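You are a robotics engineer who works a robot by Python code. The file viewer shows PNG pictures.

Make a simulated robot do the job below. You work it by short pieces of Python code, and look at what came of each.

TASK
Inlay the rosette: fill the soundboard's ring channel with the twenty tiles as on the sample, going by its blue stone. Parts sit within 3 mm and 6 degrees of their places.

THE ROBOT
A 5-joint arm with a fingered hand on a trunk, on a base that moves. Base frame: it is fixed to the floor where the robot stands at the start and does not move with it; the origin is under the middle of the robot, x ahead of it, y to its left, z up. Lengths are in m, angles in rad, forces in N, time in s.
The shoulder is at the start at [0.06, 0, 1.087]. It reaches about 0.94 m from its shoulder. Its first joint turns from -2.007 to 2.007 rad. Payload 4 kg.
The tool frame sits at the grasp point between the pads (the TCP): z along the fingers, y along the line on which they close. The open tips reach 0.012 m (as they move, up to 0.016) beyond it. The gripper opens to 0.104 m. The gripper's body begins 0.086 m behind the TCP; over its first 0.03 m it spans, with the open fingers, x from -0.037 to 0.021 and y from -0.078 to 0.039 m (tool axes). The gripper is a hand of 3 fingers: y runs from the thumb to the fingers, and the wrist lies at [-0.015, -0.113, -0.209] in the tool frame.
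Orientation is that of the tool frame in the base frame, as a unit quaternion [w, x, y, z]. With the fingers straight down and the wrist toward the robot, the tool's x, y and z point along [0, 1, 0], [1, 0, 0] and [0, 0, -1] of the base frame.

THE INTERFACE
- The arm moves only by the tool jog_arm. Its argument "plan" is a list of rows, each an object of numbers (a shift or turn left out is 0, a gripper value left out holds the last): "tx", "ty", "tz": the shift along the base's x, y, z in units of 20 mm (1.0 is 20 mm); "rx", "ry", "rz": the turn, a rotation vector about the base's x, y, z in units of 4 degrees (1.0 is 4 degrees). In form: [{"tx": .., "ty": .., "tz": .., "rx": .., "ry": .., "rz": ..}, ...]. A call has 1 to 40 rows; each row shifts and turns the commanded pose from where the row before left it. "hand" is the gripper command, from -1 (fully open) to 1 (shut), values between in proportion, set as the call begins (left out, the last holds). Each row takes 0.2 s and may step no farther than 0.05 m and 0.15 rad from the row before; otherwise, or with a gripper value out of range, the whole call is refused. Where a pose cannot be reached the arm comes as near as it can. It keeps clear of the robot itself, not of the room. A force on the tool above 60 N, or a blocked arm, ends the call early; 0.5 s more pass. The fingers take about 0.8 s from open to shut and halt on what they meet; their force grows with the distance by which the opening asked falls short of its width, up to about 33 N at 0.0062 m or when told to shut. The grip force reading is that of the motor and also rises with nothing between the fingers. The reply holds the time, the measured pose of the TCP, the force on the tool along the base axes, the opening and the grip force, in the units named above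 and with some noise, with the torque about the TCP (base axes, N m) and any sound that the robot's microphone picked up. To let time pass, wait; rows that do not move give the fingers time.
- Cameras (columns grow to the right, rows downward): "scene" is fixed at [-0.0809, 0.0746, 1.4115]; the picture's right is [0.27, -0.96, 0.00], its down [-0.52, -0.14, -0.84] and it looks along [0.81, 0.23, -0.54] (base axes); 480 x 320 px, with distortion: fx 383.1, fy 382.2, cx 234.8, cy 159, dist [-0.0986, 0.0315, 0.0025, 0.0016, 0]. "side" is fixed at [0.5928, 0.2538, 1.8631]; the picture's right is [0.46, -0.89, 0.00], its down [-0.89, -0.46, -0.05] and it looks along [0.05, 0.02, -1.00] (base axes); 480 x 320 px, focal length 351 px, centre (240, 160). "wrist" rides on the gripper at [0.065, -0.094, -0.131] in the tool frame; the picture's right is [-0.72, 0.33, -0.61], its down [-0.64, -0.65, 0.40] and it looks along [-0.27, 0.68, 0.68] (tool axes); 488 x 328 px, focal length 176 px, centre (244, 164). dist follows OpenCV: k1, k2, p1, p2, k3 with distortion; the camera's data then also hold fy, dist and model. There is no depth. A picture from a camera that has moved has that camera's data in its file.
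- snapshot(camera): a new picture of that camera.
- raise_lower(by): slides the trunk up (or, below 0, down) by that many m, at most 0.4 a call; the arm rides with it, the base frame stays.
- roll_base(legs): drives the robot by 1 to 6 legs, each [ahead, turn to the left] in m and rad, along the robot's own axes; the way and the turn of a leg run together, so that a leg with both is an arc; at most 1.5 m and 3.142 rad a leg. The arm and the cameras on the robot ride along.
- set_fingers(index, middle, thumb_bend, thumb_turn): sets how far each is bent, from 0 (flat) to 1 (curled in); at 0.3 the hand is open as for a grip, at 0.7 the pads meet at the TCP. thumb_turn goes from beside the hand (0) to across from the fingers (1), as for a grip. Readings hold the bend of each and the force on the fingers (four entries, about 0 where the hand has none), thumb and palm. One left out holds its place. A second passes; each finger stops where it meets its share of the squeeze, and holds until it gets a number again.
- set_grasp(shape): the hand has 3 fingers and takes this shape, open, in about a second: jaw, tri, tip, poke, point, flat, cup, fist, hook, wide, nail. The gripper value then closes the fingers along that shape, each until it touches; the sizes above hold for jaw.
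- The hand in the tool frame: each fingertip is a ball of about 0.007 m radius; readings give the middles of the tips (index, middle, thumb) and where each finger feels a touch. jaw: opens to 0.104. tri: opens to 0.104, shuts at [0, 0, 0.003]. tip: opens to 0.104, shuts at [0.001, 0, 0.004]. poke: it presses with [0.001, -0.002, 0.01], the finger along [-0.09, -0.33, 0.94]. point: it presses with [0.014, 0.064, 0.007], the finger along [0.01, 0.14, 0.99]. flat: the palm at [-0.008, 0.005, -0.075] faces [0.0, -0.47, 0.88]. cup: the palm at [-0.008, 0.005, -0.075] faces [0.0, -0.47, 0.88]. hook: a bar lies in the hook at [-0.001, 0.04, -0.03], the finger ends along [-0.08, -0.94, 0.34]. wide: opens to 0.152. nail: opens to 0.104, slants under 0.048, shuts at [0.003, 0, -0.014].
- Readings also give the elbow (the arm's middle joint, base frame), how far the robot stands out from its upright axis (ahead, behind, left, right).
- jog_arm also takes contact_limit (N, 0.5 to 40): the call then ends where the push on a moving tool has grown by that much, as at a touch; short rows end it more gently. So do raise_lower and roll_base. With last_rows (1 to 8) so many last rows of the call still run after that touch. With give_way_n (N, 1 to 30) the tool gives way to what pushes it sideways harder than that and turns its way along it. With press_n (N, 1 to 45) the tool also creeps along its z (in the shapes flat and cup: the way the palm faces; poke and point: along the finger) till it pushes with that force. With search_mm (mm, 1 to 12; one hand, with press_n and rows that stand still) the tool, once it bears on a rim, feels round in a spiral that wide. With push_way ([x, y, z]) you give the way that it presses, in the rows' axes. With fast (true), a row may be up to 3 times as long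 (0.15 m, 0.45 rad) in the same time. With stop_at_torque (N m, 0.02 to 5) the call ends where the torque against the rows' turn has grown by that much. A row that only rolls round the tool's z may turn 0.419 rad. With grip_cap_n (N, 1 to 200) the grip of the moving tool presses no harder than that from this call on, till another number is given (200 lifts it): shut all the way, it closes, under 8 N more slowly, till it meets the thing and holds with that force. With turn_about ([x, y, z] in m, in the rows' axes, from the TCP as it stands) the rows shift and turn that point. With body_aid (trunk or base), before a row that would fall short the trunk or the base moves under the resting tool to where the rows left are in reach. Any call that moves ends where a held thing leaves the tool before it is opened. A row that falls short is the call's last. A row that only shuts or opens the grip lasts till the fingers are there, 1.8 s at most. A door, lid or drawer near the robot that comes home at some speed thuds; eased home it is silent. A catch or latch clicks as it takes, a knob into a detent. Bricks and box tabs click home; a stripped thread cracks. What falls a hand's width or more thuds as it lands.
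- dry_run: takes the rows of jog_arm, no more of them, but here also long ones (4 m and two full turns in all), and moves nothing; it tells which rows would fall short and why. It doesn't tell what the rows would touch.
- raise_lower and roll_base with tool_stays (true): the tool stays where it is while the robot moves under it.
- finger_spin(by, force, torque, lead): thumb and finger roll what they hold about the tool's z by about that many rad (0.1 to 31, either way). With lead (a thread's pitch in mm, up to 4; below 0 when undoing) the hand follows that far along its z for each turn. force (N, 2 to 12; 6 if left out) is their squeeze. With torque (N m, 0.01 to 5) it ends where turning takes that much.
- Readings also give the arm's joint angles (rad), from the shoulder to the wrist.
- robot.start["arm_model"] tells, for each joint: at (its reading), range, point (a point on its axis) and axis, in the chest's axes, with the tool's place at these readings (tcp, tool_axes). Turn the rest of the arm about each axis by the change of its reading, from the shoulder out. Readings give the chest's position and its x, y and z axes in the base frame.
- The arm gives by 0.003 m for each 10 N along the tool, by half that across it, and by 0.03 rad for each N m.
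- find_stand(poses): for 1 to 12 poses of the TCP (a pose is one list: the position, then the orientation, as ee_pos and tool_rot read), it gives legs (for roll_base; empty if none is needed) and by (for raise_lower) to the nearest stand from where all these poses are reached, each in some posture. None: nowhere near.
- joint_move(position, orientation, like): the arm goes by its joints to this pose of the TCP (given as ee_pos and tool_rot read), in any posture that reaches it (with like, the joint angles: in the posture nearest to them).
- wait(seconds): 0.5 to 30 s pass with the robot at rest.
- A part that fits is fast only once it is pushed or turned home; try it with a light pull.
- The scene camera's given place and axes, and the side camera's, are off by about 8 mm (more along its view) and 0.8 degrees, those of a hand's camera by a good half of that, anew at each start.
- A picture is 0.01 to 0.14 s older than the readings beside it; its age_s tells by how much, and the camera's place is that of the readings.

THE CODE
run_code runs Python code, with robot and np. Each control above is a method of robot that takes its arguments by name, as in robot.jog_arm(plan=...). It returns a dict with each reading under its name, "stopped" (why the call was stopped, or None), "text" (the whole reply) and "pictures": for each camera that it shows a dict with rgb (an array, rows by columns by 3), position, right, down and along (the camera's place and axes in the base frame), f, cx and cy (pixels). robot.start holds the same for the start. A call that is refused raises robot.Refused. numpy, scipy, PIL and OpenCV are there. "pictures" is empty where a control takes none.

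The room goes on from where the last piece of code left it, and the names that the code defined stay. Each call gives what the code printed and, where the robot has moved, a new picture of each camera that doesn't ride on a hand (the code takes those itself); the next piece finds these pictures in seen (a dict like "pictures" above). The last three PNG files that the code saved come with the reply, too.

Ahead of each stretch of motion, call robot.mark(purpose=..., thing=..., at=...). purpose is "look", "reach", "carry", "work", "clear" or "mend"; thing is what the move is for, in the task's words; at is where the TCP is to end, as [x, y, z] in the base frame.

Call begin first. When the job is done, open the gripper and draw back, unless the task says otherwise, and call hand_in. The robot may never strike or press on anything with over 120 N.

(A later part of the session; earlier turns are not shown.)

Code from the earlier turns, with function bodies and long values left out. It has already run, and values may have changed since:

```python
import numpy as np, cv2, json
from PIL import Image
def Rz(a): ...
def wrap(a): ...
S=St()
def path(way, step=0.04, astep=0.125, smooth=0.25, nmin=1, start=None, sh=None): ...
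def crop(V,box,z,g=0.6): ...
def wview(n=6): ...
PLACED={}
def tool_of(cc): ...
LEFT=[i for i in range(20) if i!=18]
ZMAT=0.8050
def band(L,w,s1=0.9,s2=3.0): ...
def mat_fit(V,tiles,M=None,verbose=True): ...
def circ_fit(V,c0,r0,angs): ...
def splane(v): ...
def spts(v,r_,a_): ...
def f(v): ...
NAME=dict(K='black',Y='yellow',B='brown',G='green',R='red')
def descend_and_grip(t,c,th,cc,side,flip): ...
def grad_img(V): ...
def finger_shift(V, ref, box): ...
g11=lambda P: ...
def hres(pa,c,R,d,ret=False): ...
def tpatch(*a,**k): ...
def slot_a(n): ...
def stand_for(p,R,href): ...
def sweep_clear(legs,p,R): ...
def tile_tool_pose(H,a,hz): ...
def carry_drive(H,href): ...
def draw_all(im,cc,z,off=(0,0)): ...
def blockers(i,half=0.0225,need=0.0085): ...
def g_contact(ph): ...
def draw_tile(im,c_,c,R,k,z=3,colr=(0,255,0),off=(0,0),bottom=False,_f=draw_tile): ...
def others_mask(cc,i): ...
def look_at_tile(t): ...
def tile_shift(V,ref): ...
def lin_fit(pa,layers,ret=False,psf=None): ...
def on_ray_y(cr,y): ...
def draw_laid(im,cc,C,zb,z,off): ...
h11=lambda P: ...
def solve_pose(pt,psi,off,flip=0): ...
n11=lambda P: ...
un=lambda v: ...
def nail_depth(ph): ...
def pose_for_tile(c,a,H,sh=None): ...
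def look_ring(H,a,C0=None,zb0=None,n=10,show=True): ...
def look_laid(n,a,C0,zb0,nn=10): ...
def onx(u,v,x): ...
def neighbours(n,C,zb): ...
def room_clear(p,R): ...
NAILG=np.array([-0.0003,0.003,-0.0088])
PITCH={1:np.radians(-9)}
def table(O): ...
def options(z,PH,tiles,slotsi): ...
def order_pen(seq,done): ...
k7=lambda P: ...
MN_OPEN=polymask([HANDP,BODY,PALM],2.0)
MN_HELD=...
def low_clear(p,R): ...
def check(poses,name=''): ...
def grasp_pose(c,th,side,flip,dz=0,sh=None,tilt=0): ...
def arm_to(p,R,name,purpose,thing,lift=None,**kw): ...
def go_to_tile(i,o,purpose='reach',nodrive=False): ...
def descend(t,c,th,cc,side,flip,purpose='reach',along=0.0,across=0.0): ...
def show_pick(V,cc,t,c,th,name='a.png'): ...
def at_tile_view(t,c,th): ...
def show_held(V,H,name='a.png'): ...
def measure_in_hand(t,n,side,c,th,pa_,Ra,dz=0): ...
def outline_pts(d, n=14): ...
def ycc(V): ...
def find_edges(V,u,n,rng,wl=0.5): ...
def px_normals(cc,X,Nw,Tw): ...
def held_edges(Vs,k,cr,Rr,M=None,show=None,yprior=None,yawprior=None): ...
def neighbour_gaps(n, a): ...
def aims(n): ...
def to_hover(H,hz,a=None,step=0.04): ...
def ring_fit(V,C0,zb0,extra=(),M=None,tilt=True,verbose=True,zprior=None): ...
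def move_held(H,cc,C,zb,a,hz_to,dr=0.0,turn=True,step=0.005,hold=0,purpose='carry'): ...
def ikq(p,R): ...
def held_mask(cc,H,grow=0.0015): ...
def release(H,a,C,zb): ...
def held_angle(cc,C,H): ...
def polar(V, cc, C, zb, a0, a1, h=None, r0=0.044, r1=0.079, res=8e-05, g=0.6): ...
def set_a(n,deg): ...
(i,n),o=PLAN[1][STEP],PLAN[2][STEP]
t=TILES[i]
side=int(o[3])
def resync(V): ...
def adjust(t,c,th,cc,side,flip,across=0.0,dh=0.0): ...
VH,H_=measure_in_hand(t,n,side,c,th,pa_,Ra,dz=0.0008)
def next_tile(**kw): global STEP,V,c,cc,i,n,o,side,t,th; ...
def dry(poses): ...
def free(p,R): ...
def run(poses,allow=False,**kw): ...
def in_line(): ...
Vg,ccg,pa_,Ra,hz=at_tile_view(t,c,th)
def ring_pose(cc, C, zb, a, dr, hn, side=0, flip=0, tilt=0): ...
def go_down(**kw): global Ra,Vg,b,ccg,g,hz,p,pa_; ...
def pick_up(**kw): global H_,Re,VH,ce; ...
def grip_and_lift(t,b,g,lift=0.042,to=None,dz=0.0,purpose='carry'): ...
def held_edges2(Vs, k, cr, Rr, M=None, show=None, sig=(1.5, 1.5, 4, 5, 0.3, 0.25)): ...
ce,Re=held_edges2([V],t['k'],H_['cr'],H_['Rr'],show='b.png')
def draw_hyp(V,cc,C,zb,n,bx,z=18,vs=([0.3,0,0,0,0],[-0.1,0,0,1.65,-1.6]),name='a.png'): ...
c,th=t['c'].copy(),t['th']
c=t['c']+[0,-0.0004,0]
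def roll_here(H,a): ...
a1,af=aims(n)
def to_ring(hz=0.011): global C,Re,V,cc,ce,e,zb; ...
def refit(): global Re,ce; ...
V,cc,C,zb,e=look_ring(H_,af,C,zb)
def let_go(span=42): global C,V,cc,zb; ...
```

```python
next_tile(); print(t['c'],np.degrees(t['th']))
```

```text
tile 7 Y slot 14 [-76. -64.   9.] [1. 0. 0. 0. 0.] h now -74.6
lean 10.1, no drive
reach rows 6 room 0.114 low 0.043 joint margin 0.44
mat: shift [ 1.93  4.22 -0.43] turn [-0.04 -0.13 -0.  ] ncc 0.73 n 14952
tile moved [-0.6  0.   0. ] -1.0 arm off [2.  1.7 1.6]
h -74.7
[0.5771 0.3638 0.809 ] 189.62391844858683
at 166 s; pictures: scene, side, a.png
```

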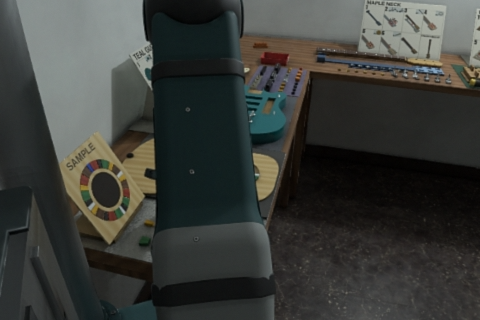

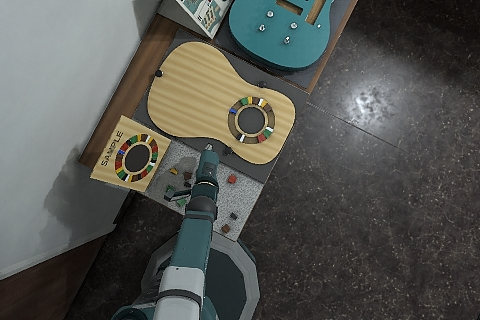

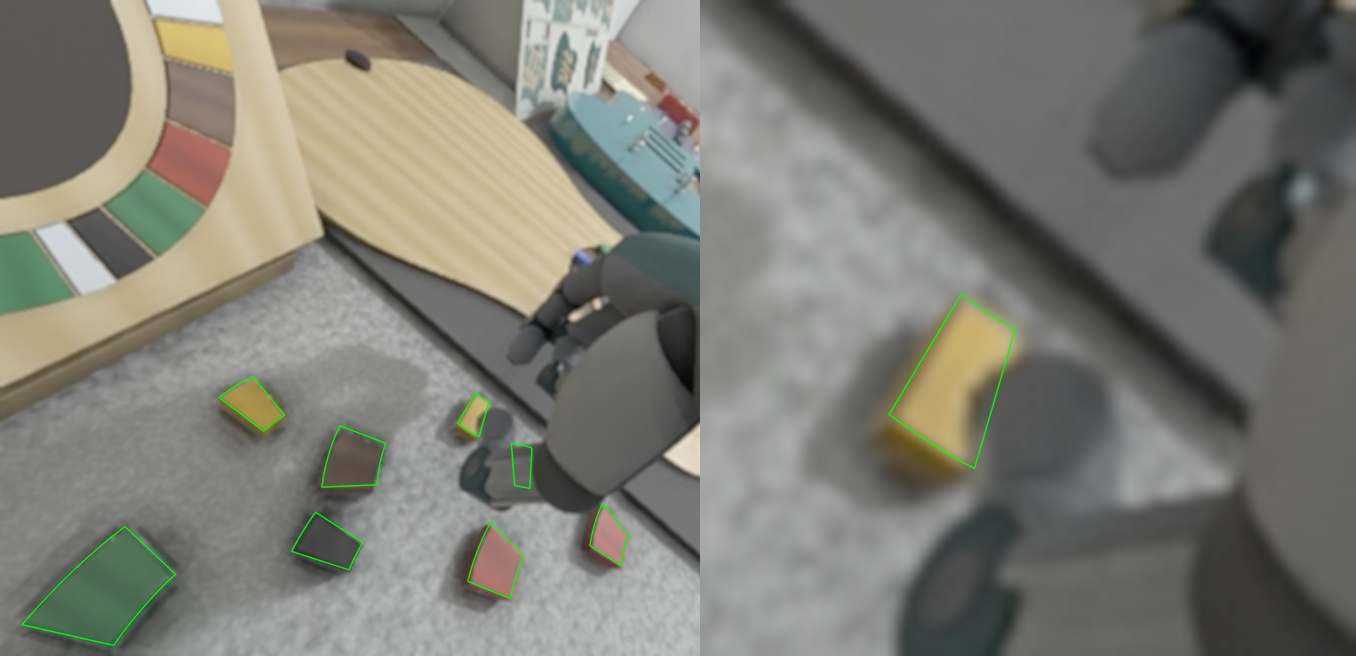

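```python
go_down(along=-0.004)
```

```text
down rows 6 room 0.113 low 0.015 joint margin 0.44
at tile: lean 9.9 F [0.2 0.7 2.4] [2.3, 0.0, 0.0, 0.0, 0.0, 0.0] [[0.0001, 0.0327, -0.0093], None, None]
mat: shift [ 2.27  3.09 -0.06] turn [-0.1  -0.13 -0.02] ncc 0.66 n 13595
tile from pinch: along 4.3 across -2.0 mm, yaw -0.2; nails over mat 5.76 mm
at 167 s; pictures: scene, side, a.png
```

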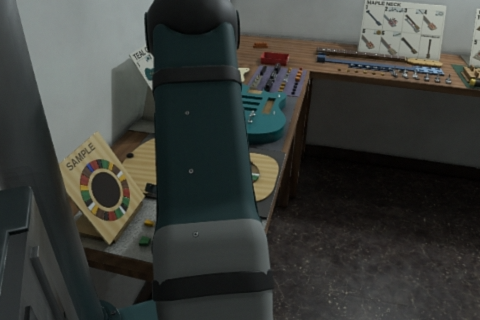

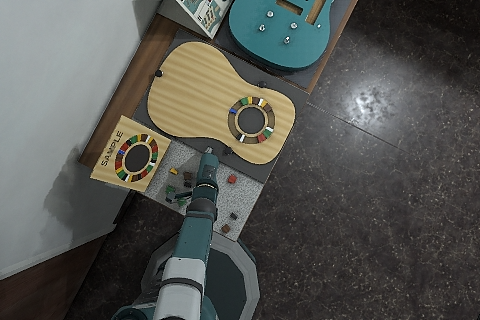

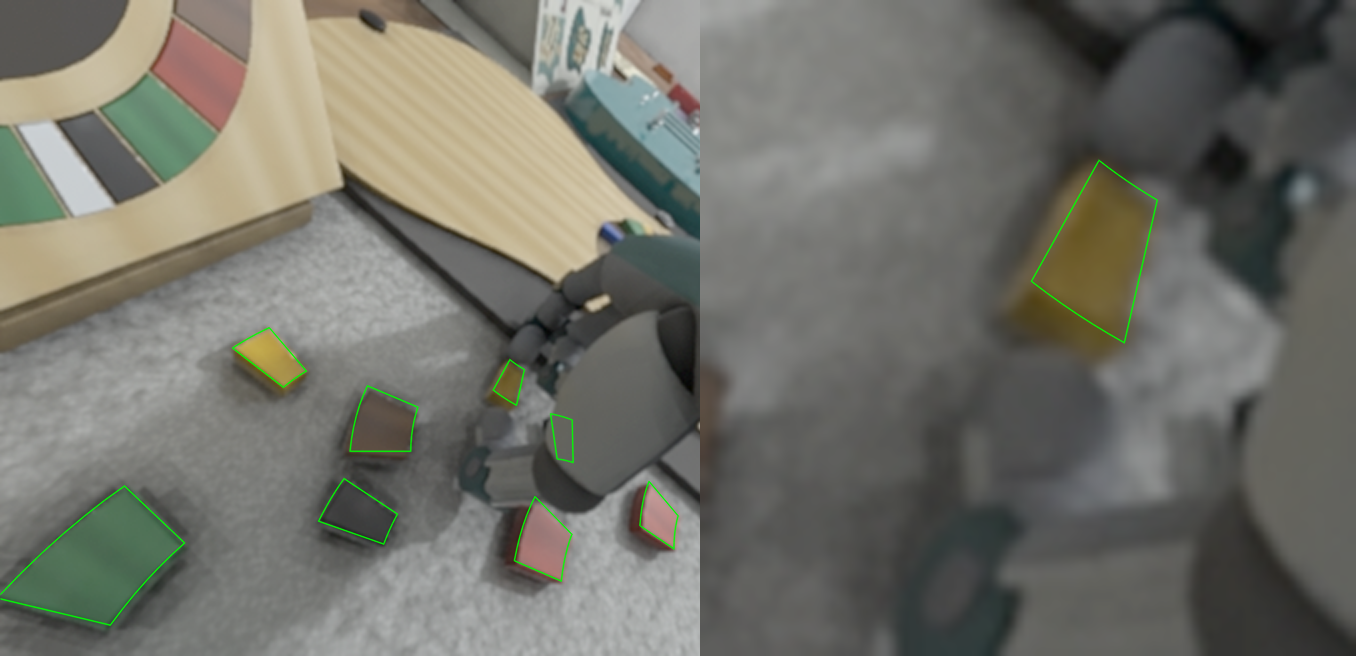

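```python
def adjust(t,c,th,cc,side,flip,across=0.0,dh=0.0,along=0.0):
    pa_,Ra=tool_of(cc); off=S.cp-pa_; tilt=PITCH.get(t['i'],0)
    psi_c=np.arctan2(S.cR[1,1],S.cR[0,1])+wrap(th+side*np.pi-np.arctan2(Ra[1,1],Ra[0,1])); u=np.array([np.cos(psi_c),np.sin(psi_c),0])
    p,R,b,g,ph=grasp_pose(c+off+across*np.array([-u[1],u[0],0])+along*u,psi_c,0,flip,dz=off[2]+dh,tilt=tilt)
    poses=path([(p,b,g)],step=0.005); check(poses,'adjust'); robot.mark(purpose='reach',thing=NAME[t['col']]+' tile',at=p.tolist())
    r=run(poses); print('at tile: lean %.1f'%np.degrees(ph),'F',S.F,r['finger forces'],r.get('touch')); return p,b,g
p,b,g=adjust(t,c,th,ccg,side,0,along=-0.0055,dh=0.0008)
Vg,ccg,pa_,Ra,hz=at_tile_view(t,c,th)
```

```text
adjust rows 1 room 0.116 low 0.015 joint margin 0.45
at tile: lean 9.9 F [-0.4  0.3  2.4] [2.0, 0.0, 0.0, 0.0, 0.0, 0.0] [[-0.0009, 0.0369, -0.0133], None, None]
mat: shift [0.8  3.35 1.11] turn [-0.12 -0.1  -0.07] ncc 0.66 n 13824
tile from pinch: along 5.8 across 0.2 mm, yaw -0.2; nails over mat 4.95 mm
at 168 s; pictures: scene, side, a.png
```

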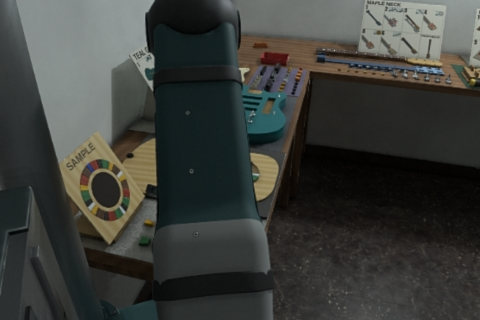

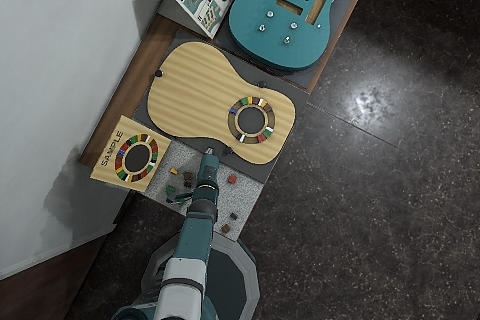

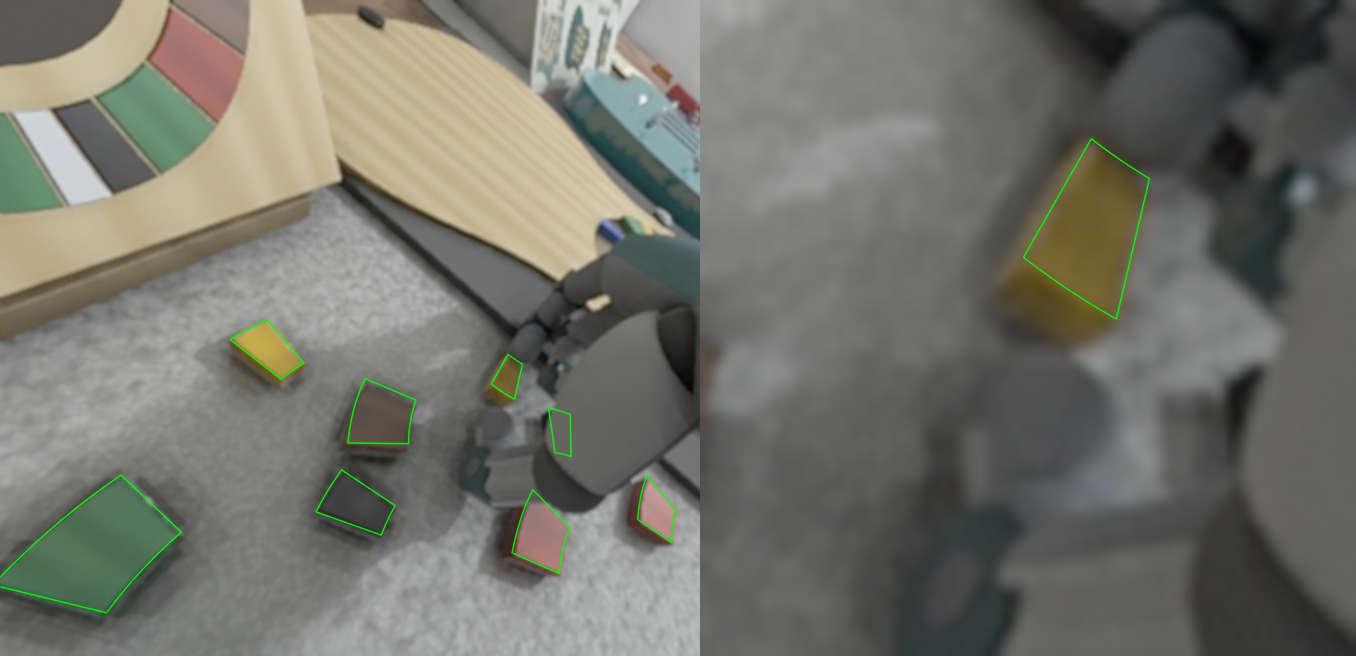

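```python
r=run([(S.cp,S.cR)]*2,hand=1,grip_cap_n=5); print(S.F,r['finger forces'],r['fingertips'][::2],r.get('touch'))
Vq=wview(8); ccq,ncc=mat_fit(Vq,LEFT); pa_,Ra=tool_of(ccq); print((pa_+Ra@NAILG)[2]-ZMAT)
im=crop(Vq,(205,160,287,242),8); draw_tile(im,ccq,c,Rz(th),t['k'],8,off=(205,160)); Image.fromarray(im).save('a.png')
```

```text
[-1.3 -0.9  4.2] [6.1, 0.0, 0.0, 0.0, 6.0, 0.0] [[0.0025, 0.0155, -0.0129], [0.0031, -0.0168, -0.0146]] [[-0.0013, 0.0104, -0.0079], None, [-0.0002, -0.0113, -0.0085]]
mat: shift [ 0.99  2.65 -0.37] turn [-0.2   0.03 -0.17] ncc 0.66 n 14079
0.005520367931751924
at 170 s; pictures: scene, side, a.png
```

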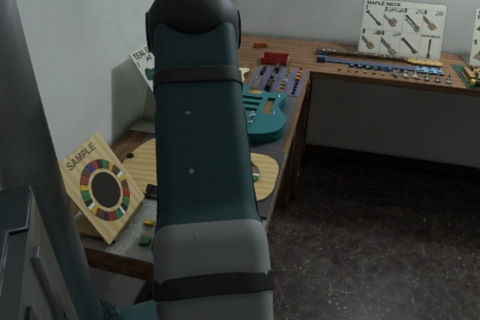

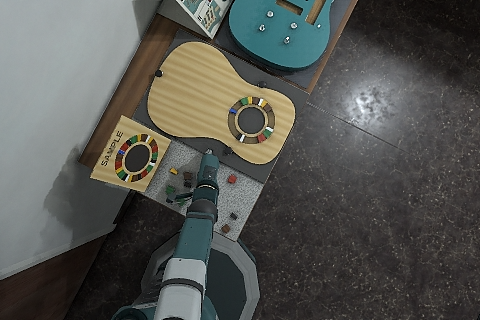

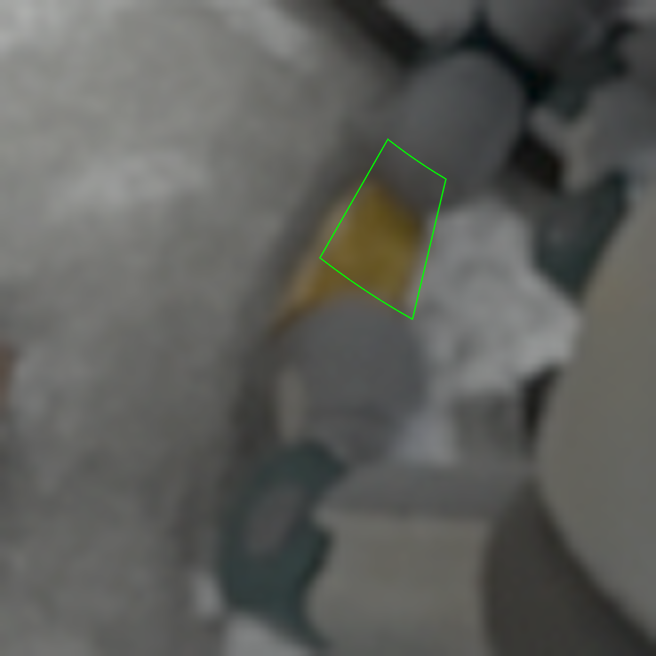

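```python
top=S.cp+[0,0,0.042]; poses=path([(top,b,g)],step=0.014); check(poses,'lift'); robot.mark(purpose='carry',thing='yellow tile',at=top.tolist())
r=run(poses); print(S.F,r['finger forces'],r['fingertips'][::2],r.get('touch')); LEFT.remove(t['i'])
VH,H_=measure_in_hand(t,n,side,c,th,pa_,Ra,dz=-0.0003)
refit(); a1,af=aims(n); print(np.degrees([a1,af])); roll_here(H_,af)
```

```text
lift rows 5 room 0.116 low 0.020 joint margin 0.45
[0.4 0.9 0.9] [3.1, 0.0, 0.0, 0.0, 3.2, 0.0] [[0.0025, 0.0155, -0.0129], [0.002, -0.0167, -0.015]] [[-0.0015, 0.0097, -0.0078], None, [0.0004, -0.0109, -0.0084]]
in hand: before [-0.1  8.9 -7.6] fit [-0.59  1.72 -7.63] yaw change 2.2 sd [0.25 0.07 0.12] yaw to pinch 2.1
edges2: n 7 c [ 1.39  2.33 -7.27] yaw -5.9 roll -0.5 grow -0.14 px sd [2.17 0.77 6.2  3.99 0.4  0.32] rms 0.54
[-168.9887 -170.3817]
from here: roll 5.9 deg, margin 0.61 [-1.18  0.87  1.6   0.03  0.12]
at 171 s; pictures: scene, side, b.png
```

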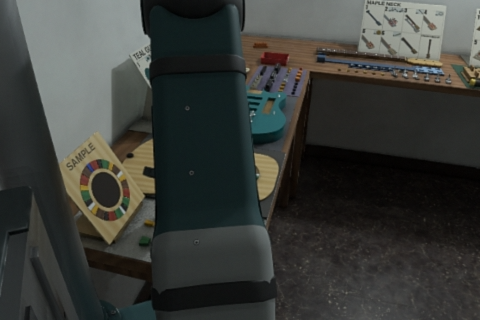

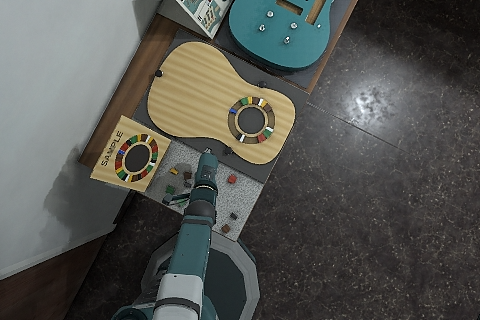

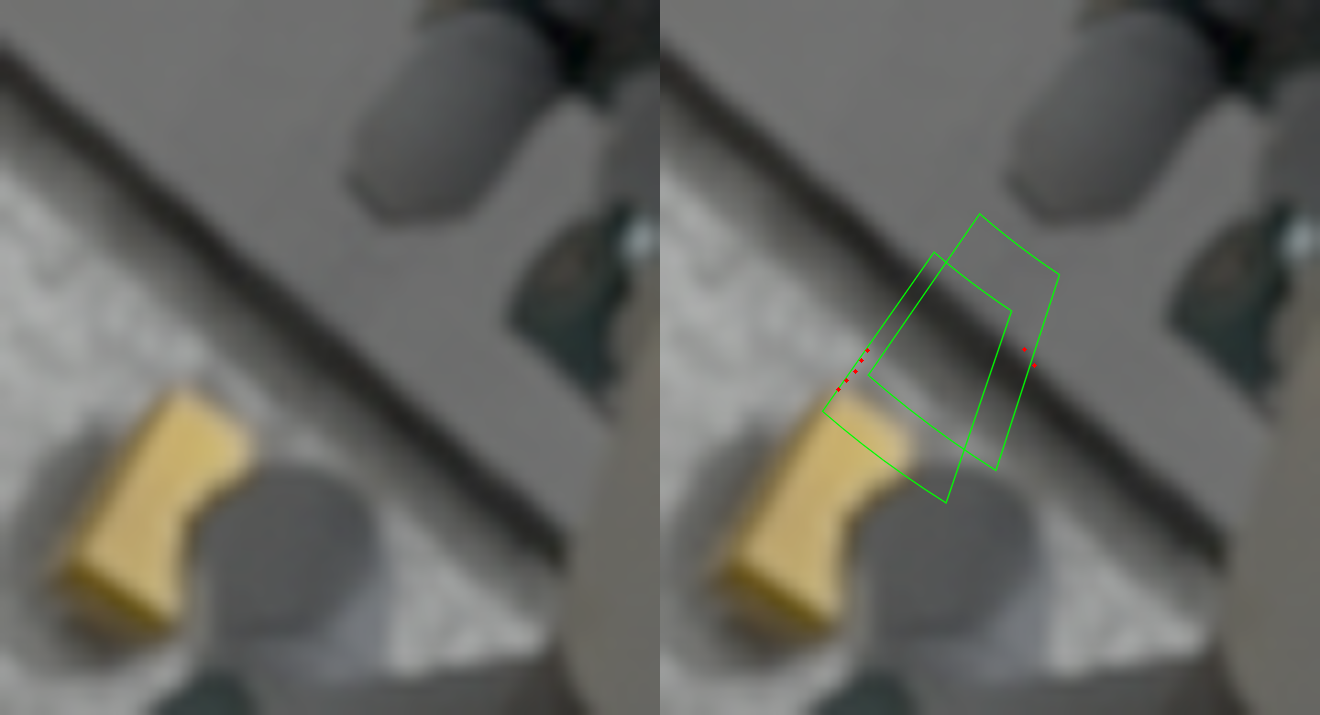

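```python
show_held(VH,H_,'a.png')
ce,Re=held_edges2([VH],t['k'],H_['cr'],H_['Rr'],show='b.png',sig=(1.5,0.3,4,3,0.3,0.25))
```

```text
edges2: n 20 c [-0.27  1.84 -7.5 ] yaw 3.4 roll -0.7 grow -0.06 px sd [1.82 0.23 1.67 3.98 0.4  0.21] rms 0.26
at 171 s; pictures: a.png, b.png
```

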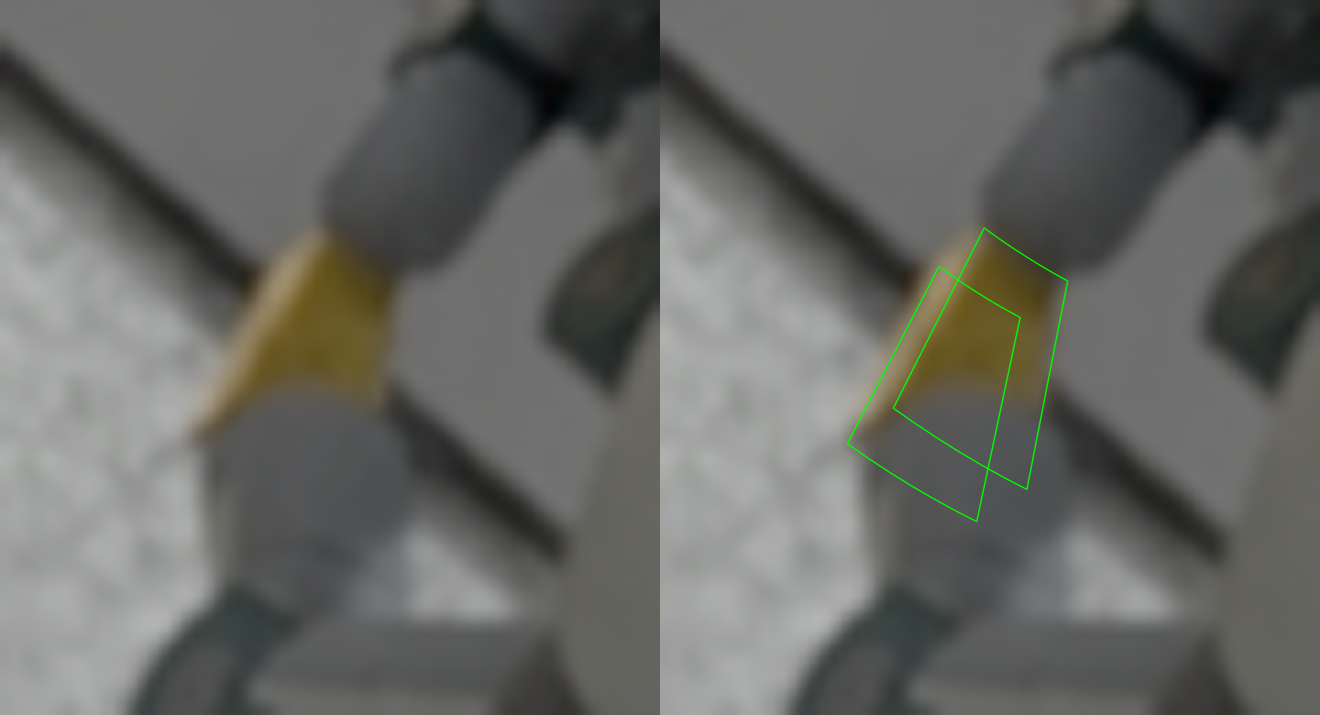

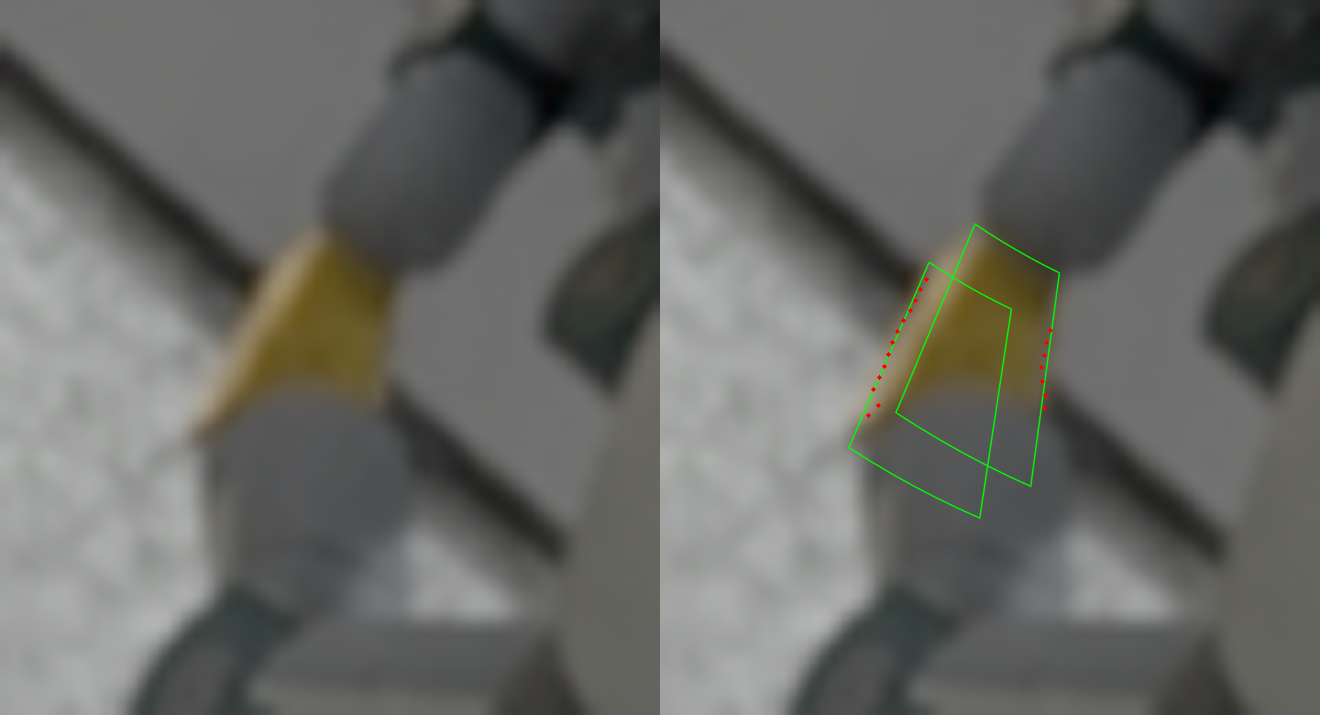

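```python
H_['cr'][1]=0.0015; resync(VH)
carry_drive(H_,np.degrees(o[1])); VH2=wview(6); resync(VH2)
to_ring(0.012)
```

```text
legs [[0.093, -0.193]] end [0.0754 0.0933] -65.6 clear 0.041 margin 0.28 cost 1.6
h -65.04662865830619 hand clearance 0.12341047721700849
drove: off by mm [ 1.6 -1. ] deg 0.13 stopped None
[3.0, 0.1, 0.0, 0.0, 3.2, 0.0] [[0.0025, 0.0155, -0.0129], [-0.0093, -0.0029, -0.0537], [0.002, -0.0167, -0.015]]
tile roll 0.9 deg
carry rows 5 room 0.169 low 0.042 joint margin 0.28
[3.1, 0.1, 0.0, 0.0, 3.1, 0.1] [[0.0025, 0.0155, -0.0129], [0.002, -0.0167, -0.015]] [[-0.0017, 0.0105, -0.008], None, [-0.0008, -0.0113, -0.0084]]
ring [755.24 294.99 817.     0.09  -0.6 ] n 249 mad 0.106 sd [0.34 0.09 0.47 0.16 0.14]
tile off: radial 2.15 tang -2.68 mm, yaw -0.1 deg, bottom over board 12.26 mm, tilt [-0.1  0.9]
edges2: n 22 c [-0.11  1.25 -7.45] yaw -5.3 roll -0.2 grow -0.14 px sd [0.92 0.2  1.26 3.76 0.42 0.16] rms 0.17
at 174 s; pictures: scene, side, a.png, b.png
```

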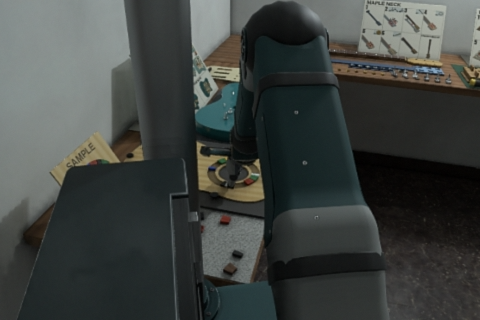

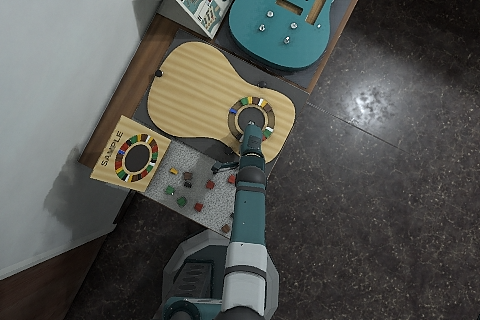

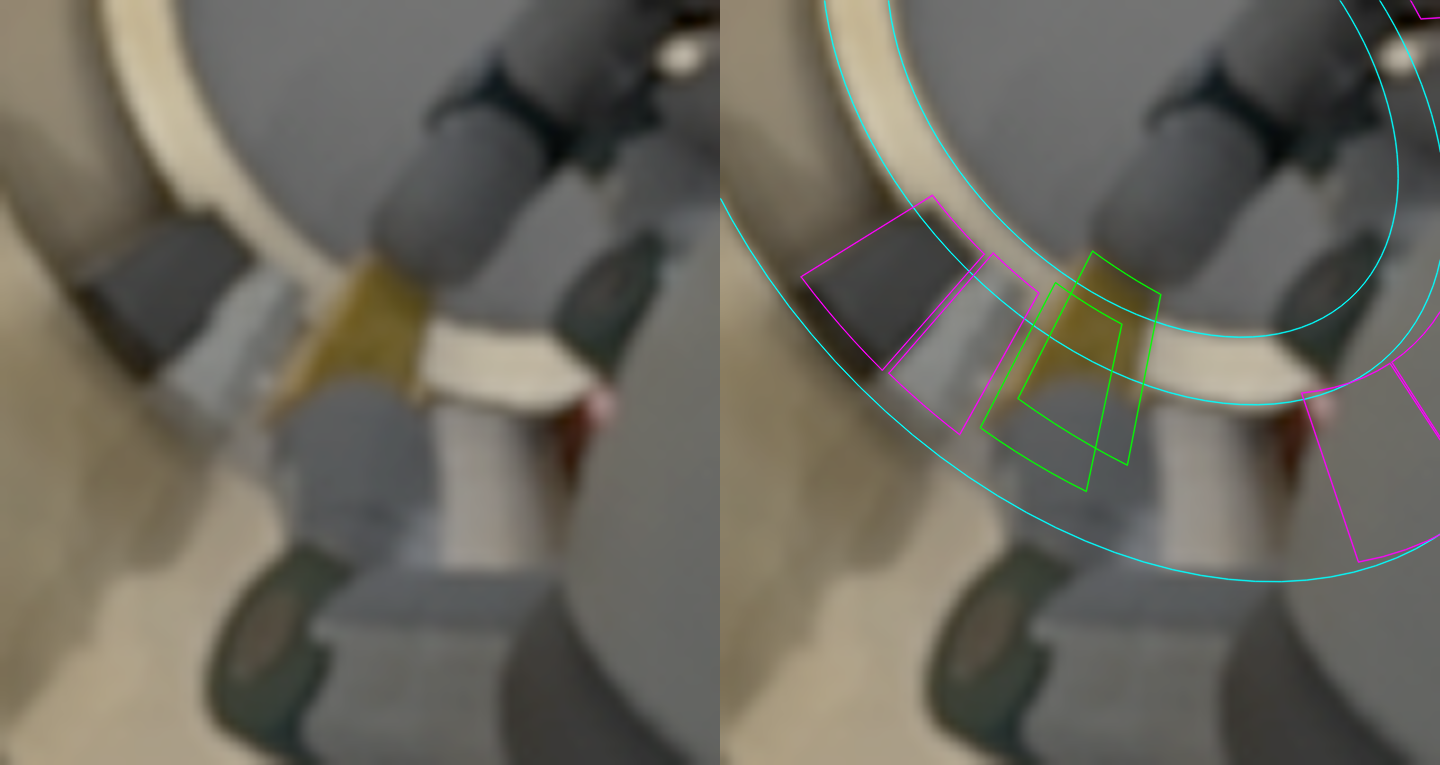

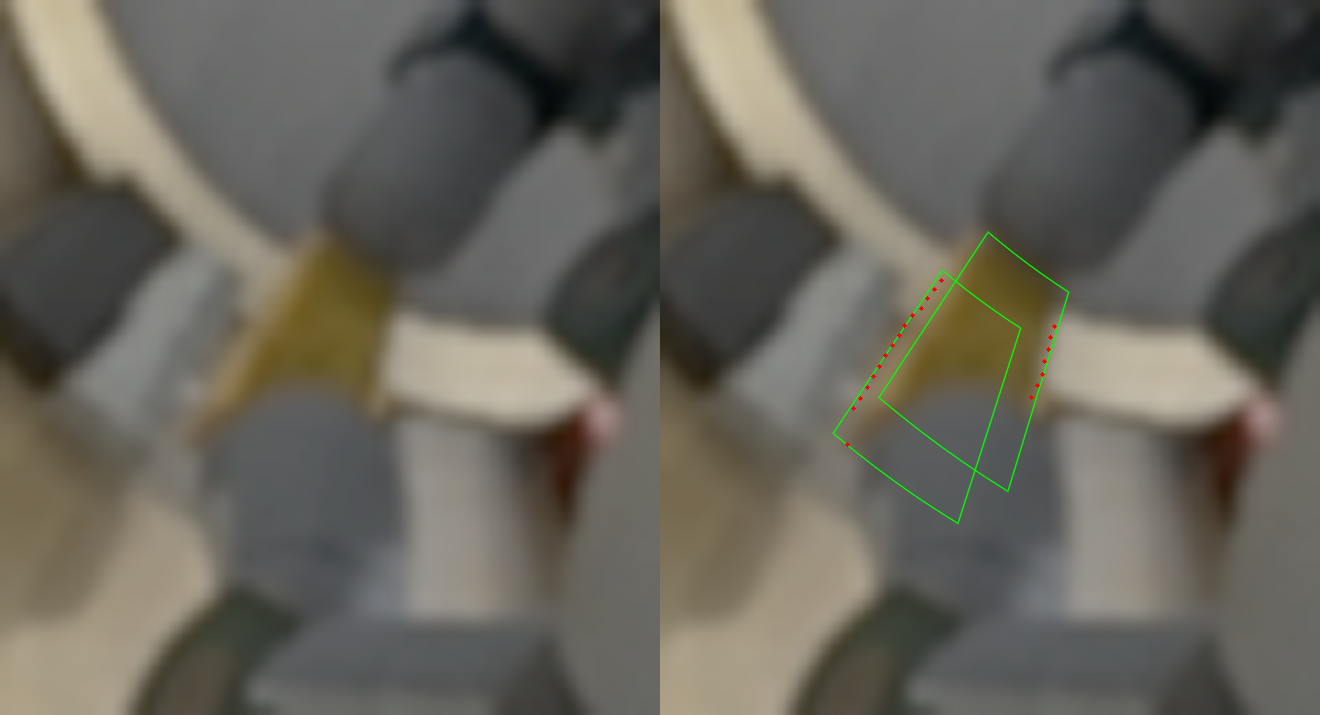

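```python
H_['cr'][:2]=[-0.00035,0.00135]; H_['Rr']=H_['Rr']@Rz(np.radians(-1))
move_held(H_,cc,C,zb,a1,0.0015); V,cc,C,zb,e=look_ring(H_,af,C,zb)
```

```text
tile off: radial 2.30 tang -2.92 mm, yaw -1.1 deg, bottom over board 12.30 mm, tilt [-0.1  0.9]
moved 4 rows; F [ 0.1 -0.3 -0.4] [3.1, 0.0, 0.0, 0.0, 3.1, 0.1] [[0.0025, 0.0155, -0.0129], [0.002, -0.0167, -0.015]] [[-0.0023, 0.01, -0.0078], None, [-0.0011, -0.0118, -0.0086]]
ring [756.12 296.28 817.25   0.01  -0.21] n 259 mad 0.103 sd [0.36 0.09 0.43 0.12 0.13]
tile off: radial -0.90 tang 2.79 mm, yaw 1.2 deg, bottom over board 2.27 mm, tilt [-0.1  1.8]
at 175 s; pictures: scene, side, a.png
```

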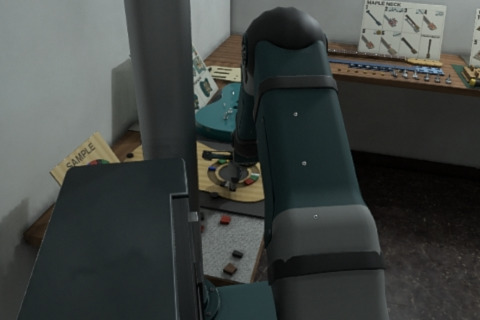

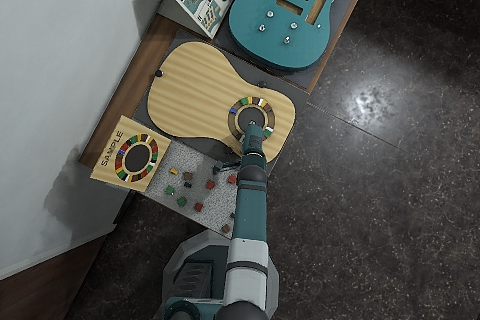

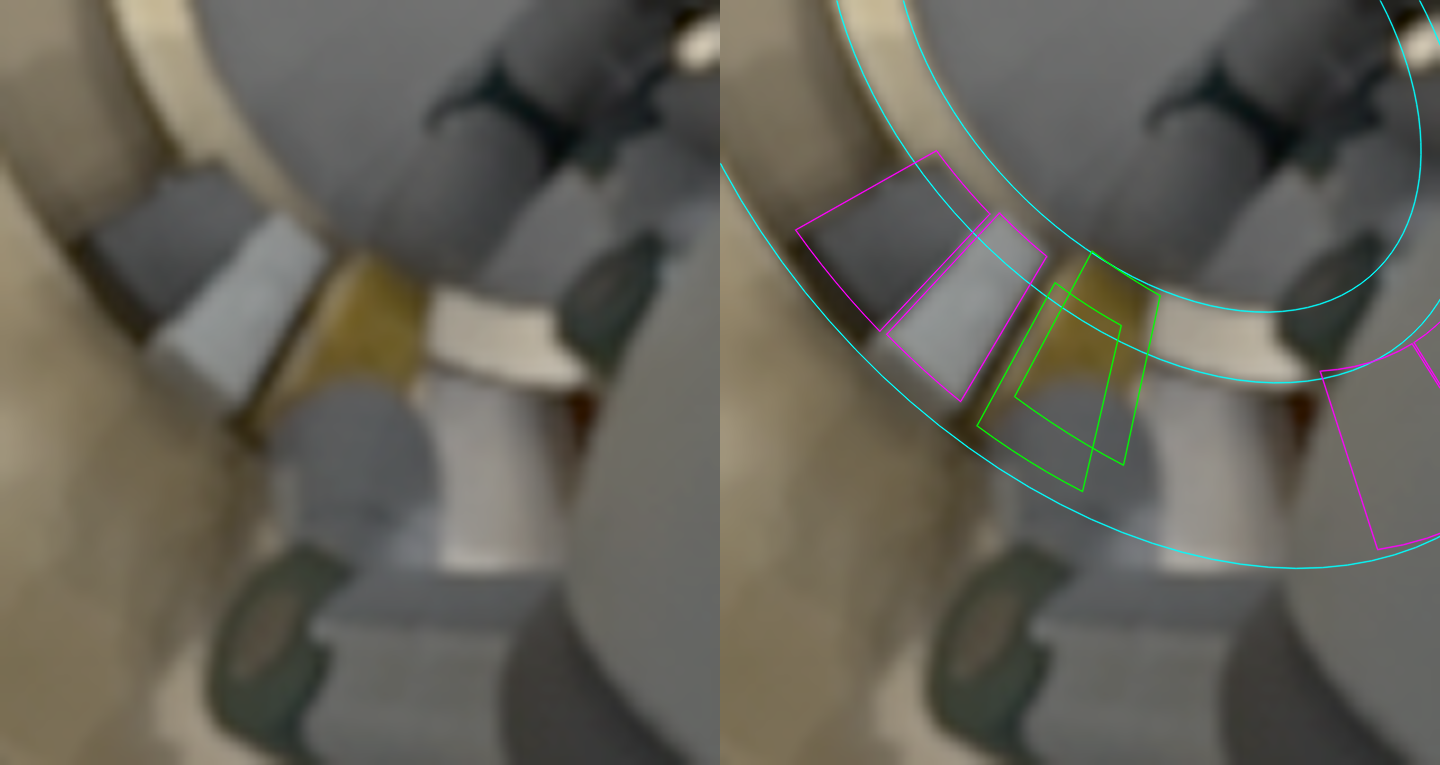

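```python
move_held(H_,cc,C,zb,af,-0.0019); V,cc,C,zb,e=look_ring(H_,af,C,zb)
```

```text
tile off: radial -0.90 tang 2.79 mm, yaw 1.2 deg, bottom over board 2.27 mm, tilt [-0.1  1.8]
moved 3 rows; F [ 0.2 -1.8  0.4] [3.3, 0.0, 0.1, 0.0, 3.9, 0.0] [[0.0025, 0.0155, -0.0129], [0.002, -0.0167, -0.015]] [[-0.001, 0.0107, -0.0084], None, [-0.0013, -0.0118, -0.008]]
ring [755.94 294.9  818.48   0.07  -0.21] n 252 mad 0.091 sd [0.37 0.08 0.44 0.14 0.13]
tile off: radial -0.23 tang -0.81 mm, yaw 0.3 deg, bottom over board -2.65 mm, tilt [-0.   0.8]
at 176 s; pictures: scene, side, a.png
```

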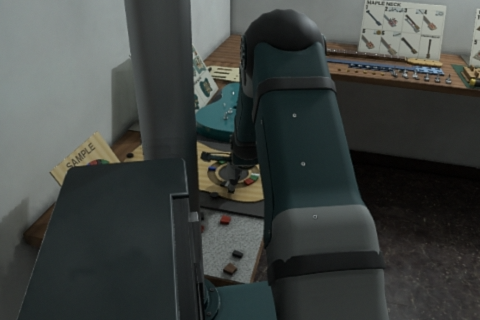

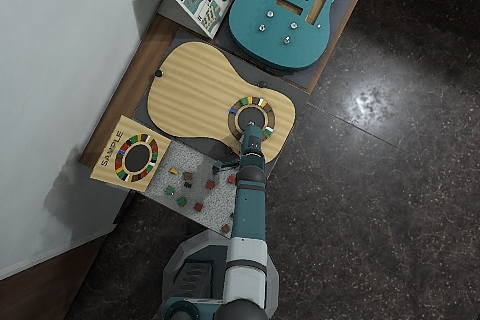

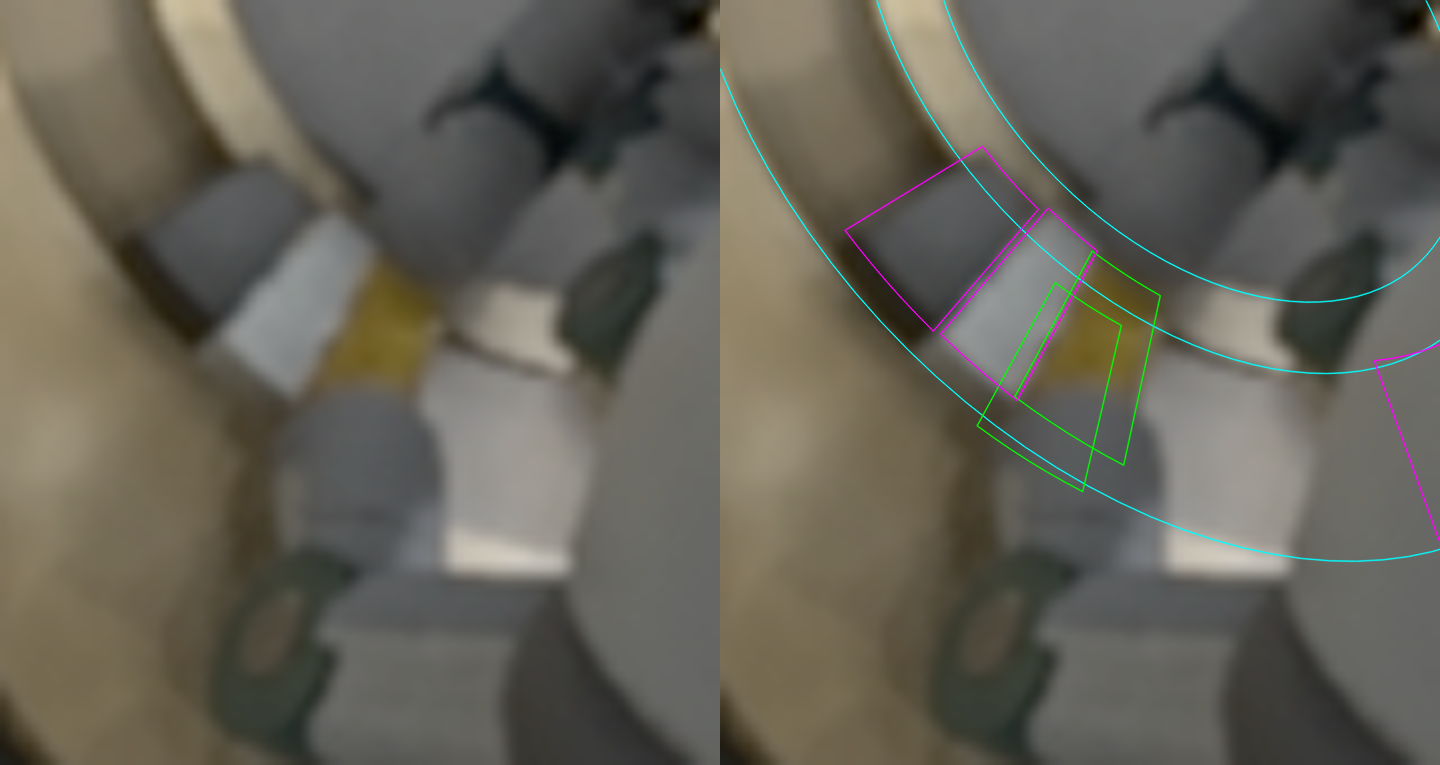

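```python
let_go()
```

```text
opened [-0.1  0.1  0. ] [0.0, 0.0, 0.0, 0.1, 0.1, 0.0]
ring [755.67 294.92 818.76   0.05  -0.31] n 242 mad 0.08 sd [0.41 0.09 0.48 0.13 0.14]
laid at -171.1 (nominal -170.2)
at 177 s; pictures: scene, side, a.png, b.png
```

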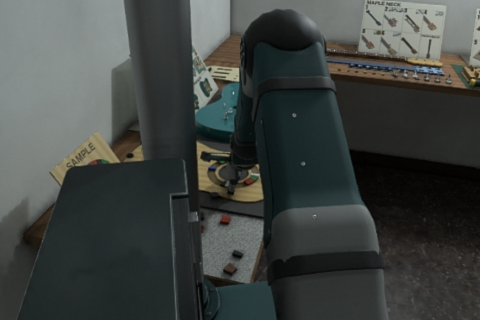

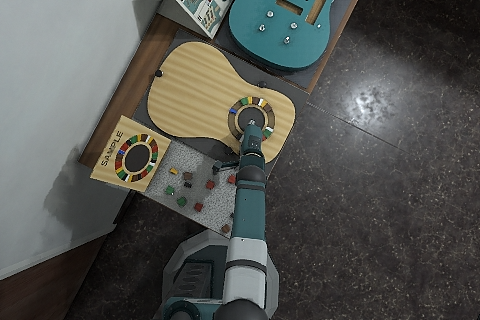

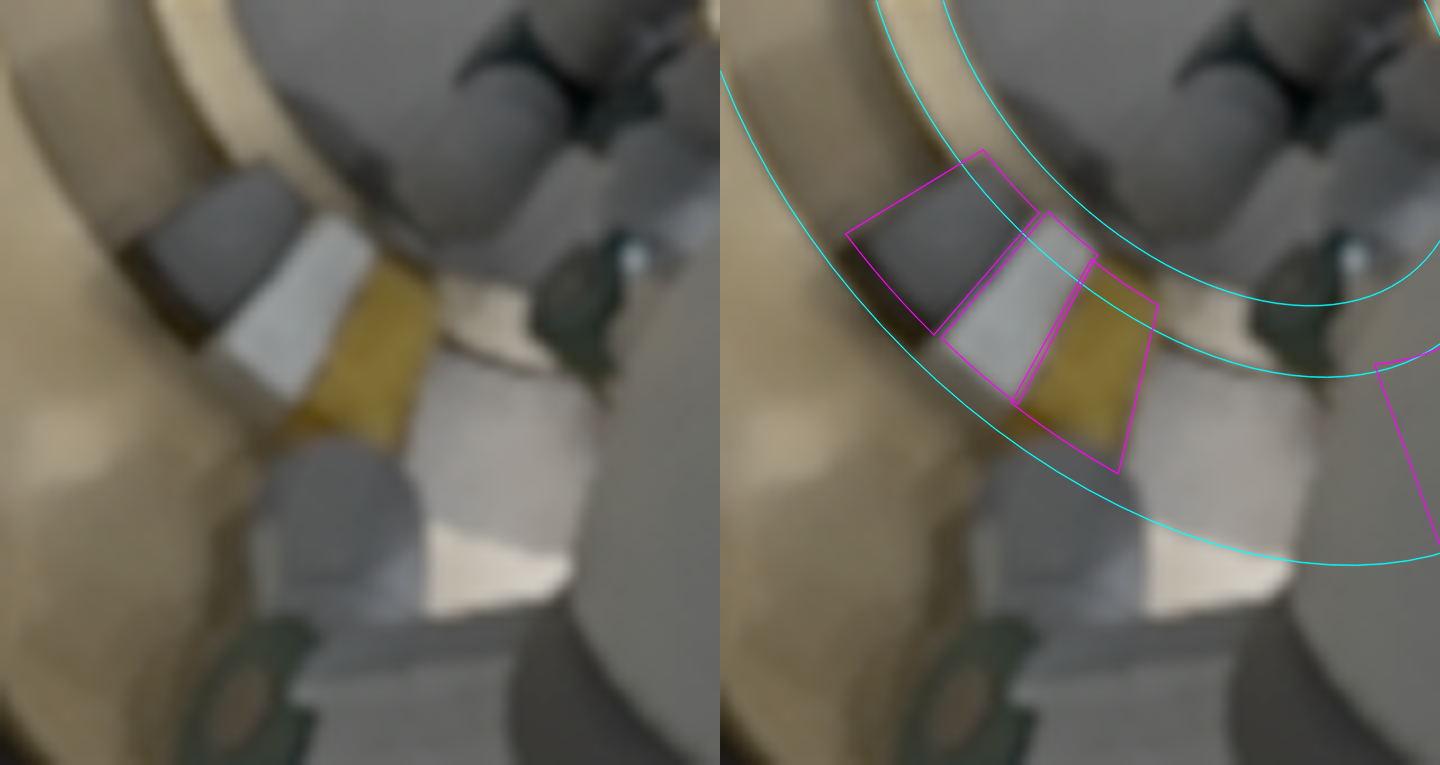

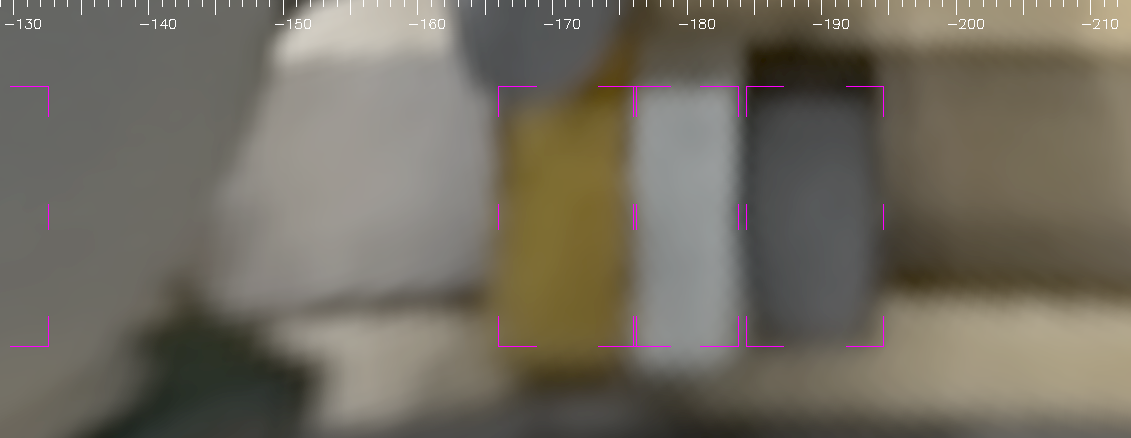

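```python
V=wview(24); C,zb,cc=ring_fit(V,C,zb,M=MN_OPEN*MN_HELD)
def rprof(V,cc,C,zb,a,w=2.5):
    im,raw,A,Rr=polar(V,cc,C,zb,a+w,a-w,res=0.0002); m=raw.mean(1); return Rr*1e3,m
for a_ in(-171,-180,-189.5):
    R_,m=rprof(V,cc,C,zb,a_,2); print(a_)
    for k in range(len(R_)-55,len(R_),3): print('  r %.1f'%R_[k],m[k].round().astype(int),'B/R %.2f'%(m[k,2]/m[k,0]))
draw_hyp(V,cc,C,zb,14,(230,172,270,212),vs=([-0.3,0,0,0,0],[-0.1,0,0,1.65,-1.6]))
```

```text
ring [755.66 294.92 818.77   0.04  -0.32] n 242 mad 0.08 sd [0.41 0.09 0.48 0.13 0.14]
-171
  r 55.0 [70 54 15] B/R 0.22
  r 54.4 [69 54 15] B/R 0.22
  r 53.8 [69 53 15] B/R 0.22
  r 53.2 [68 53 15] B/R 0.23
  r 52.6 [67 53 16] B/R 0.24
  r 52.0 [66 52 18] B/R 0.27
  r 51.4 [62 49 18] B/R 0.29
  r 50.8 [56 44 17] B/R 0.30
  r 50.2 [47 37 14] B/R 0.29
  r 49.6 [38 29 10] B/R 0.27
  r 49.0 [30 23  9] B/R 0.29
  r 48.4 [26 21 10] B/R 0.38
  r 47.8 [26 22 14] B/R 0.55
  r 47.2 [28 25 20] B/R 0.71
  r 46.6 [31 29 26] B/R 0.82
  r 46.0 [33 31 29] B/R 0.89
  r 45.4 [31 31 29] B/R 0.91
  r 44.8 [28 27 26] B/R 0.92
  r 44.2 [25 24 22] B/R 0.90
-180
  r 55.0 [95 99 98] B/R 1.04
  r 54.4 [95 99 98] B/R 1.03
  r 53.8 [95 99 98] B/R 1.03
  r 53.2 [96 99 98] B/R 1.03
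  r 52.6 [ 96 100  99] B/R 1.02
  r 52.0 [96 99 97] B/R 1.02
  r 51.4 [93 95 93] B/R 1.01
  r 50.8 [86 87 85] B/R 0.99
  r 50.2 [75 76 72] B/R 0.96
  r 49.6 [61 61 57] B/R 0.92
  r 49.0 [49 48 42] B/R 0.86
  r 48.4 [40 38 31] B/R 0.78
  r 47.8 [34 32 25] B/R 0.72
  r 47.2 [31 28 21] B/R 0.69
  r 46.6 [27 24 18] B/R 0.68
  r 46.0 [22 20 15] B/R 0.68
  r 45.4 [18 17 13] B/R 0.70
  r 44.8 [14 14 11] B/R 0.75
  r 44.2 [12 12 10] B/R 0.80
-189.5
  r 55.0 [42 43 43] B/R 1.05
  r 54.4 [41 42 43] B/R 1.03
  r 53.8 [41 41 41] B/R 1.01
  r 53.2 [40 40 38] B/R 0.97
  r 52.6 [40 39 36] B/R 0.91
  r 52.0 [43 40 36] B/R 0.84
  r 51.4 [48 45 38] B/R 0.79
  r 50.8 [56 51 42] B/R 0.75
  r 50.2 [62 56 45] B/R 0.72
  r 49.6 [66 60 46] B/R 0.70
  r 49.0 [68 61 47] B/R 0.69
  r 48.4 [68 61 46] B/R 0.68
  r 47.8 [66 59 45] B/R 0.69
  r 47.2 [61 55 43] B/R 0.70
  r 46.6 [53 48 37] B/R 0.70
  r 46.0 [43 39 30] B/R 0.71
  r 45.4 [33 30 24] B/R 0.71
  r 44.8 [27 25 20] B/R 0.74
  r 44.2 [24 23 19] B/R 0.80
at 177 s; pictures: a.png
```

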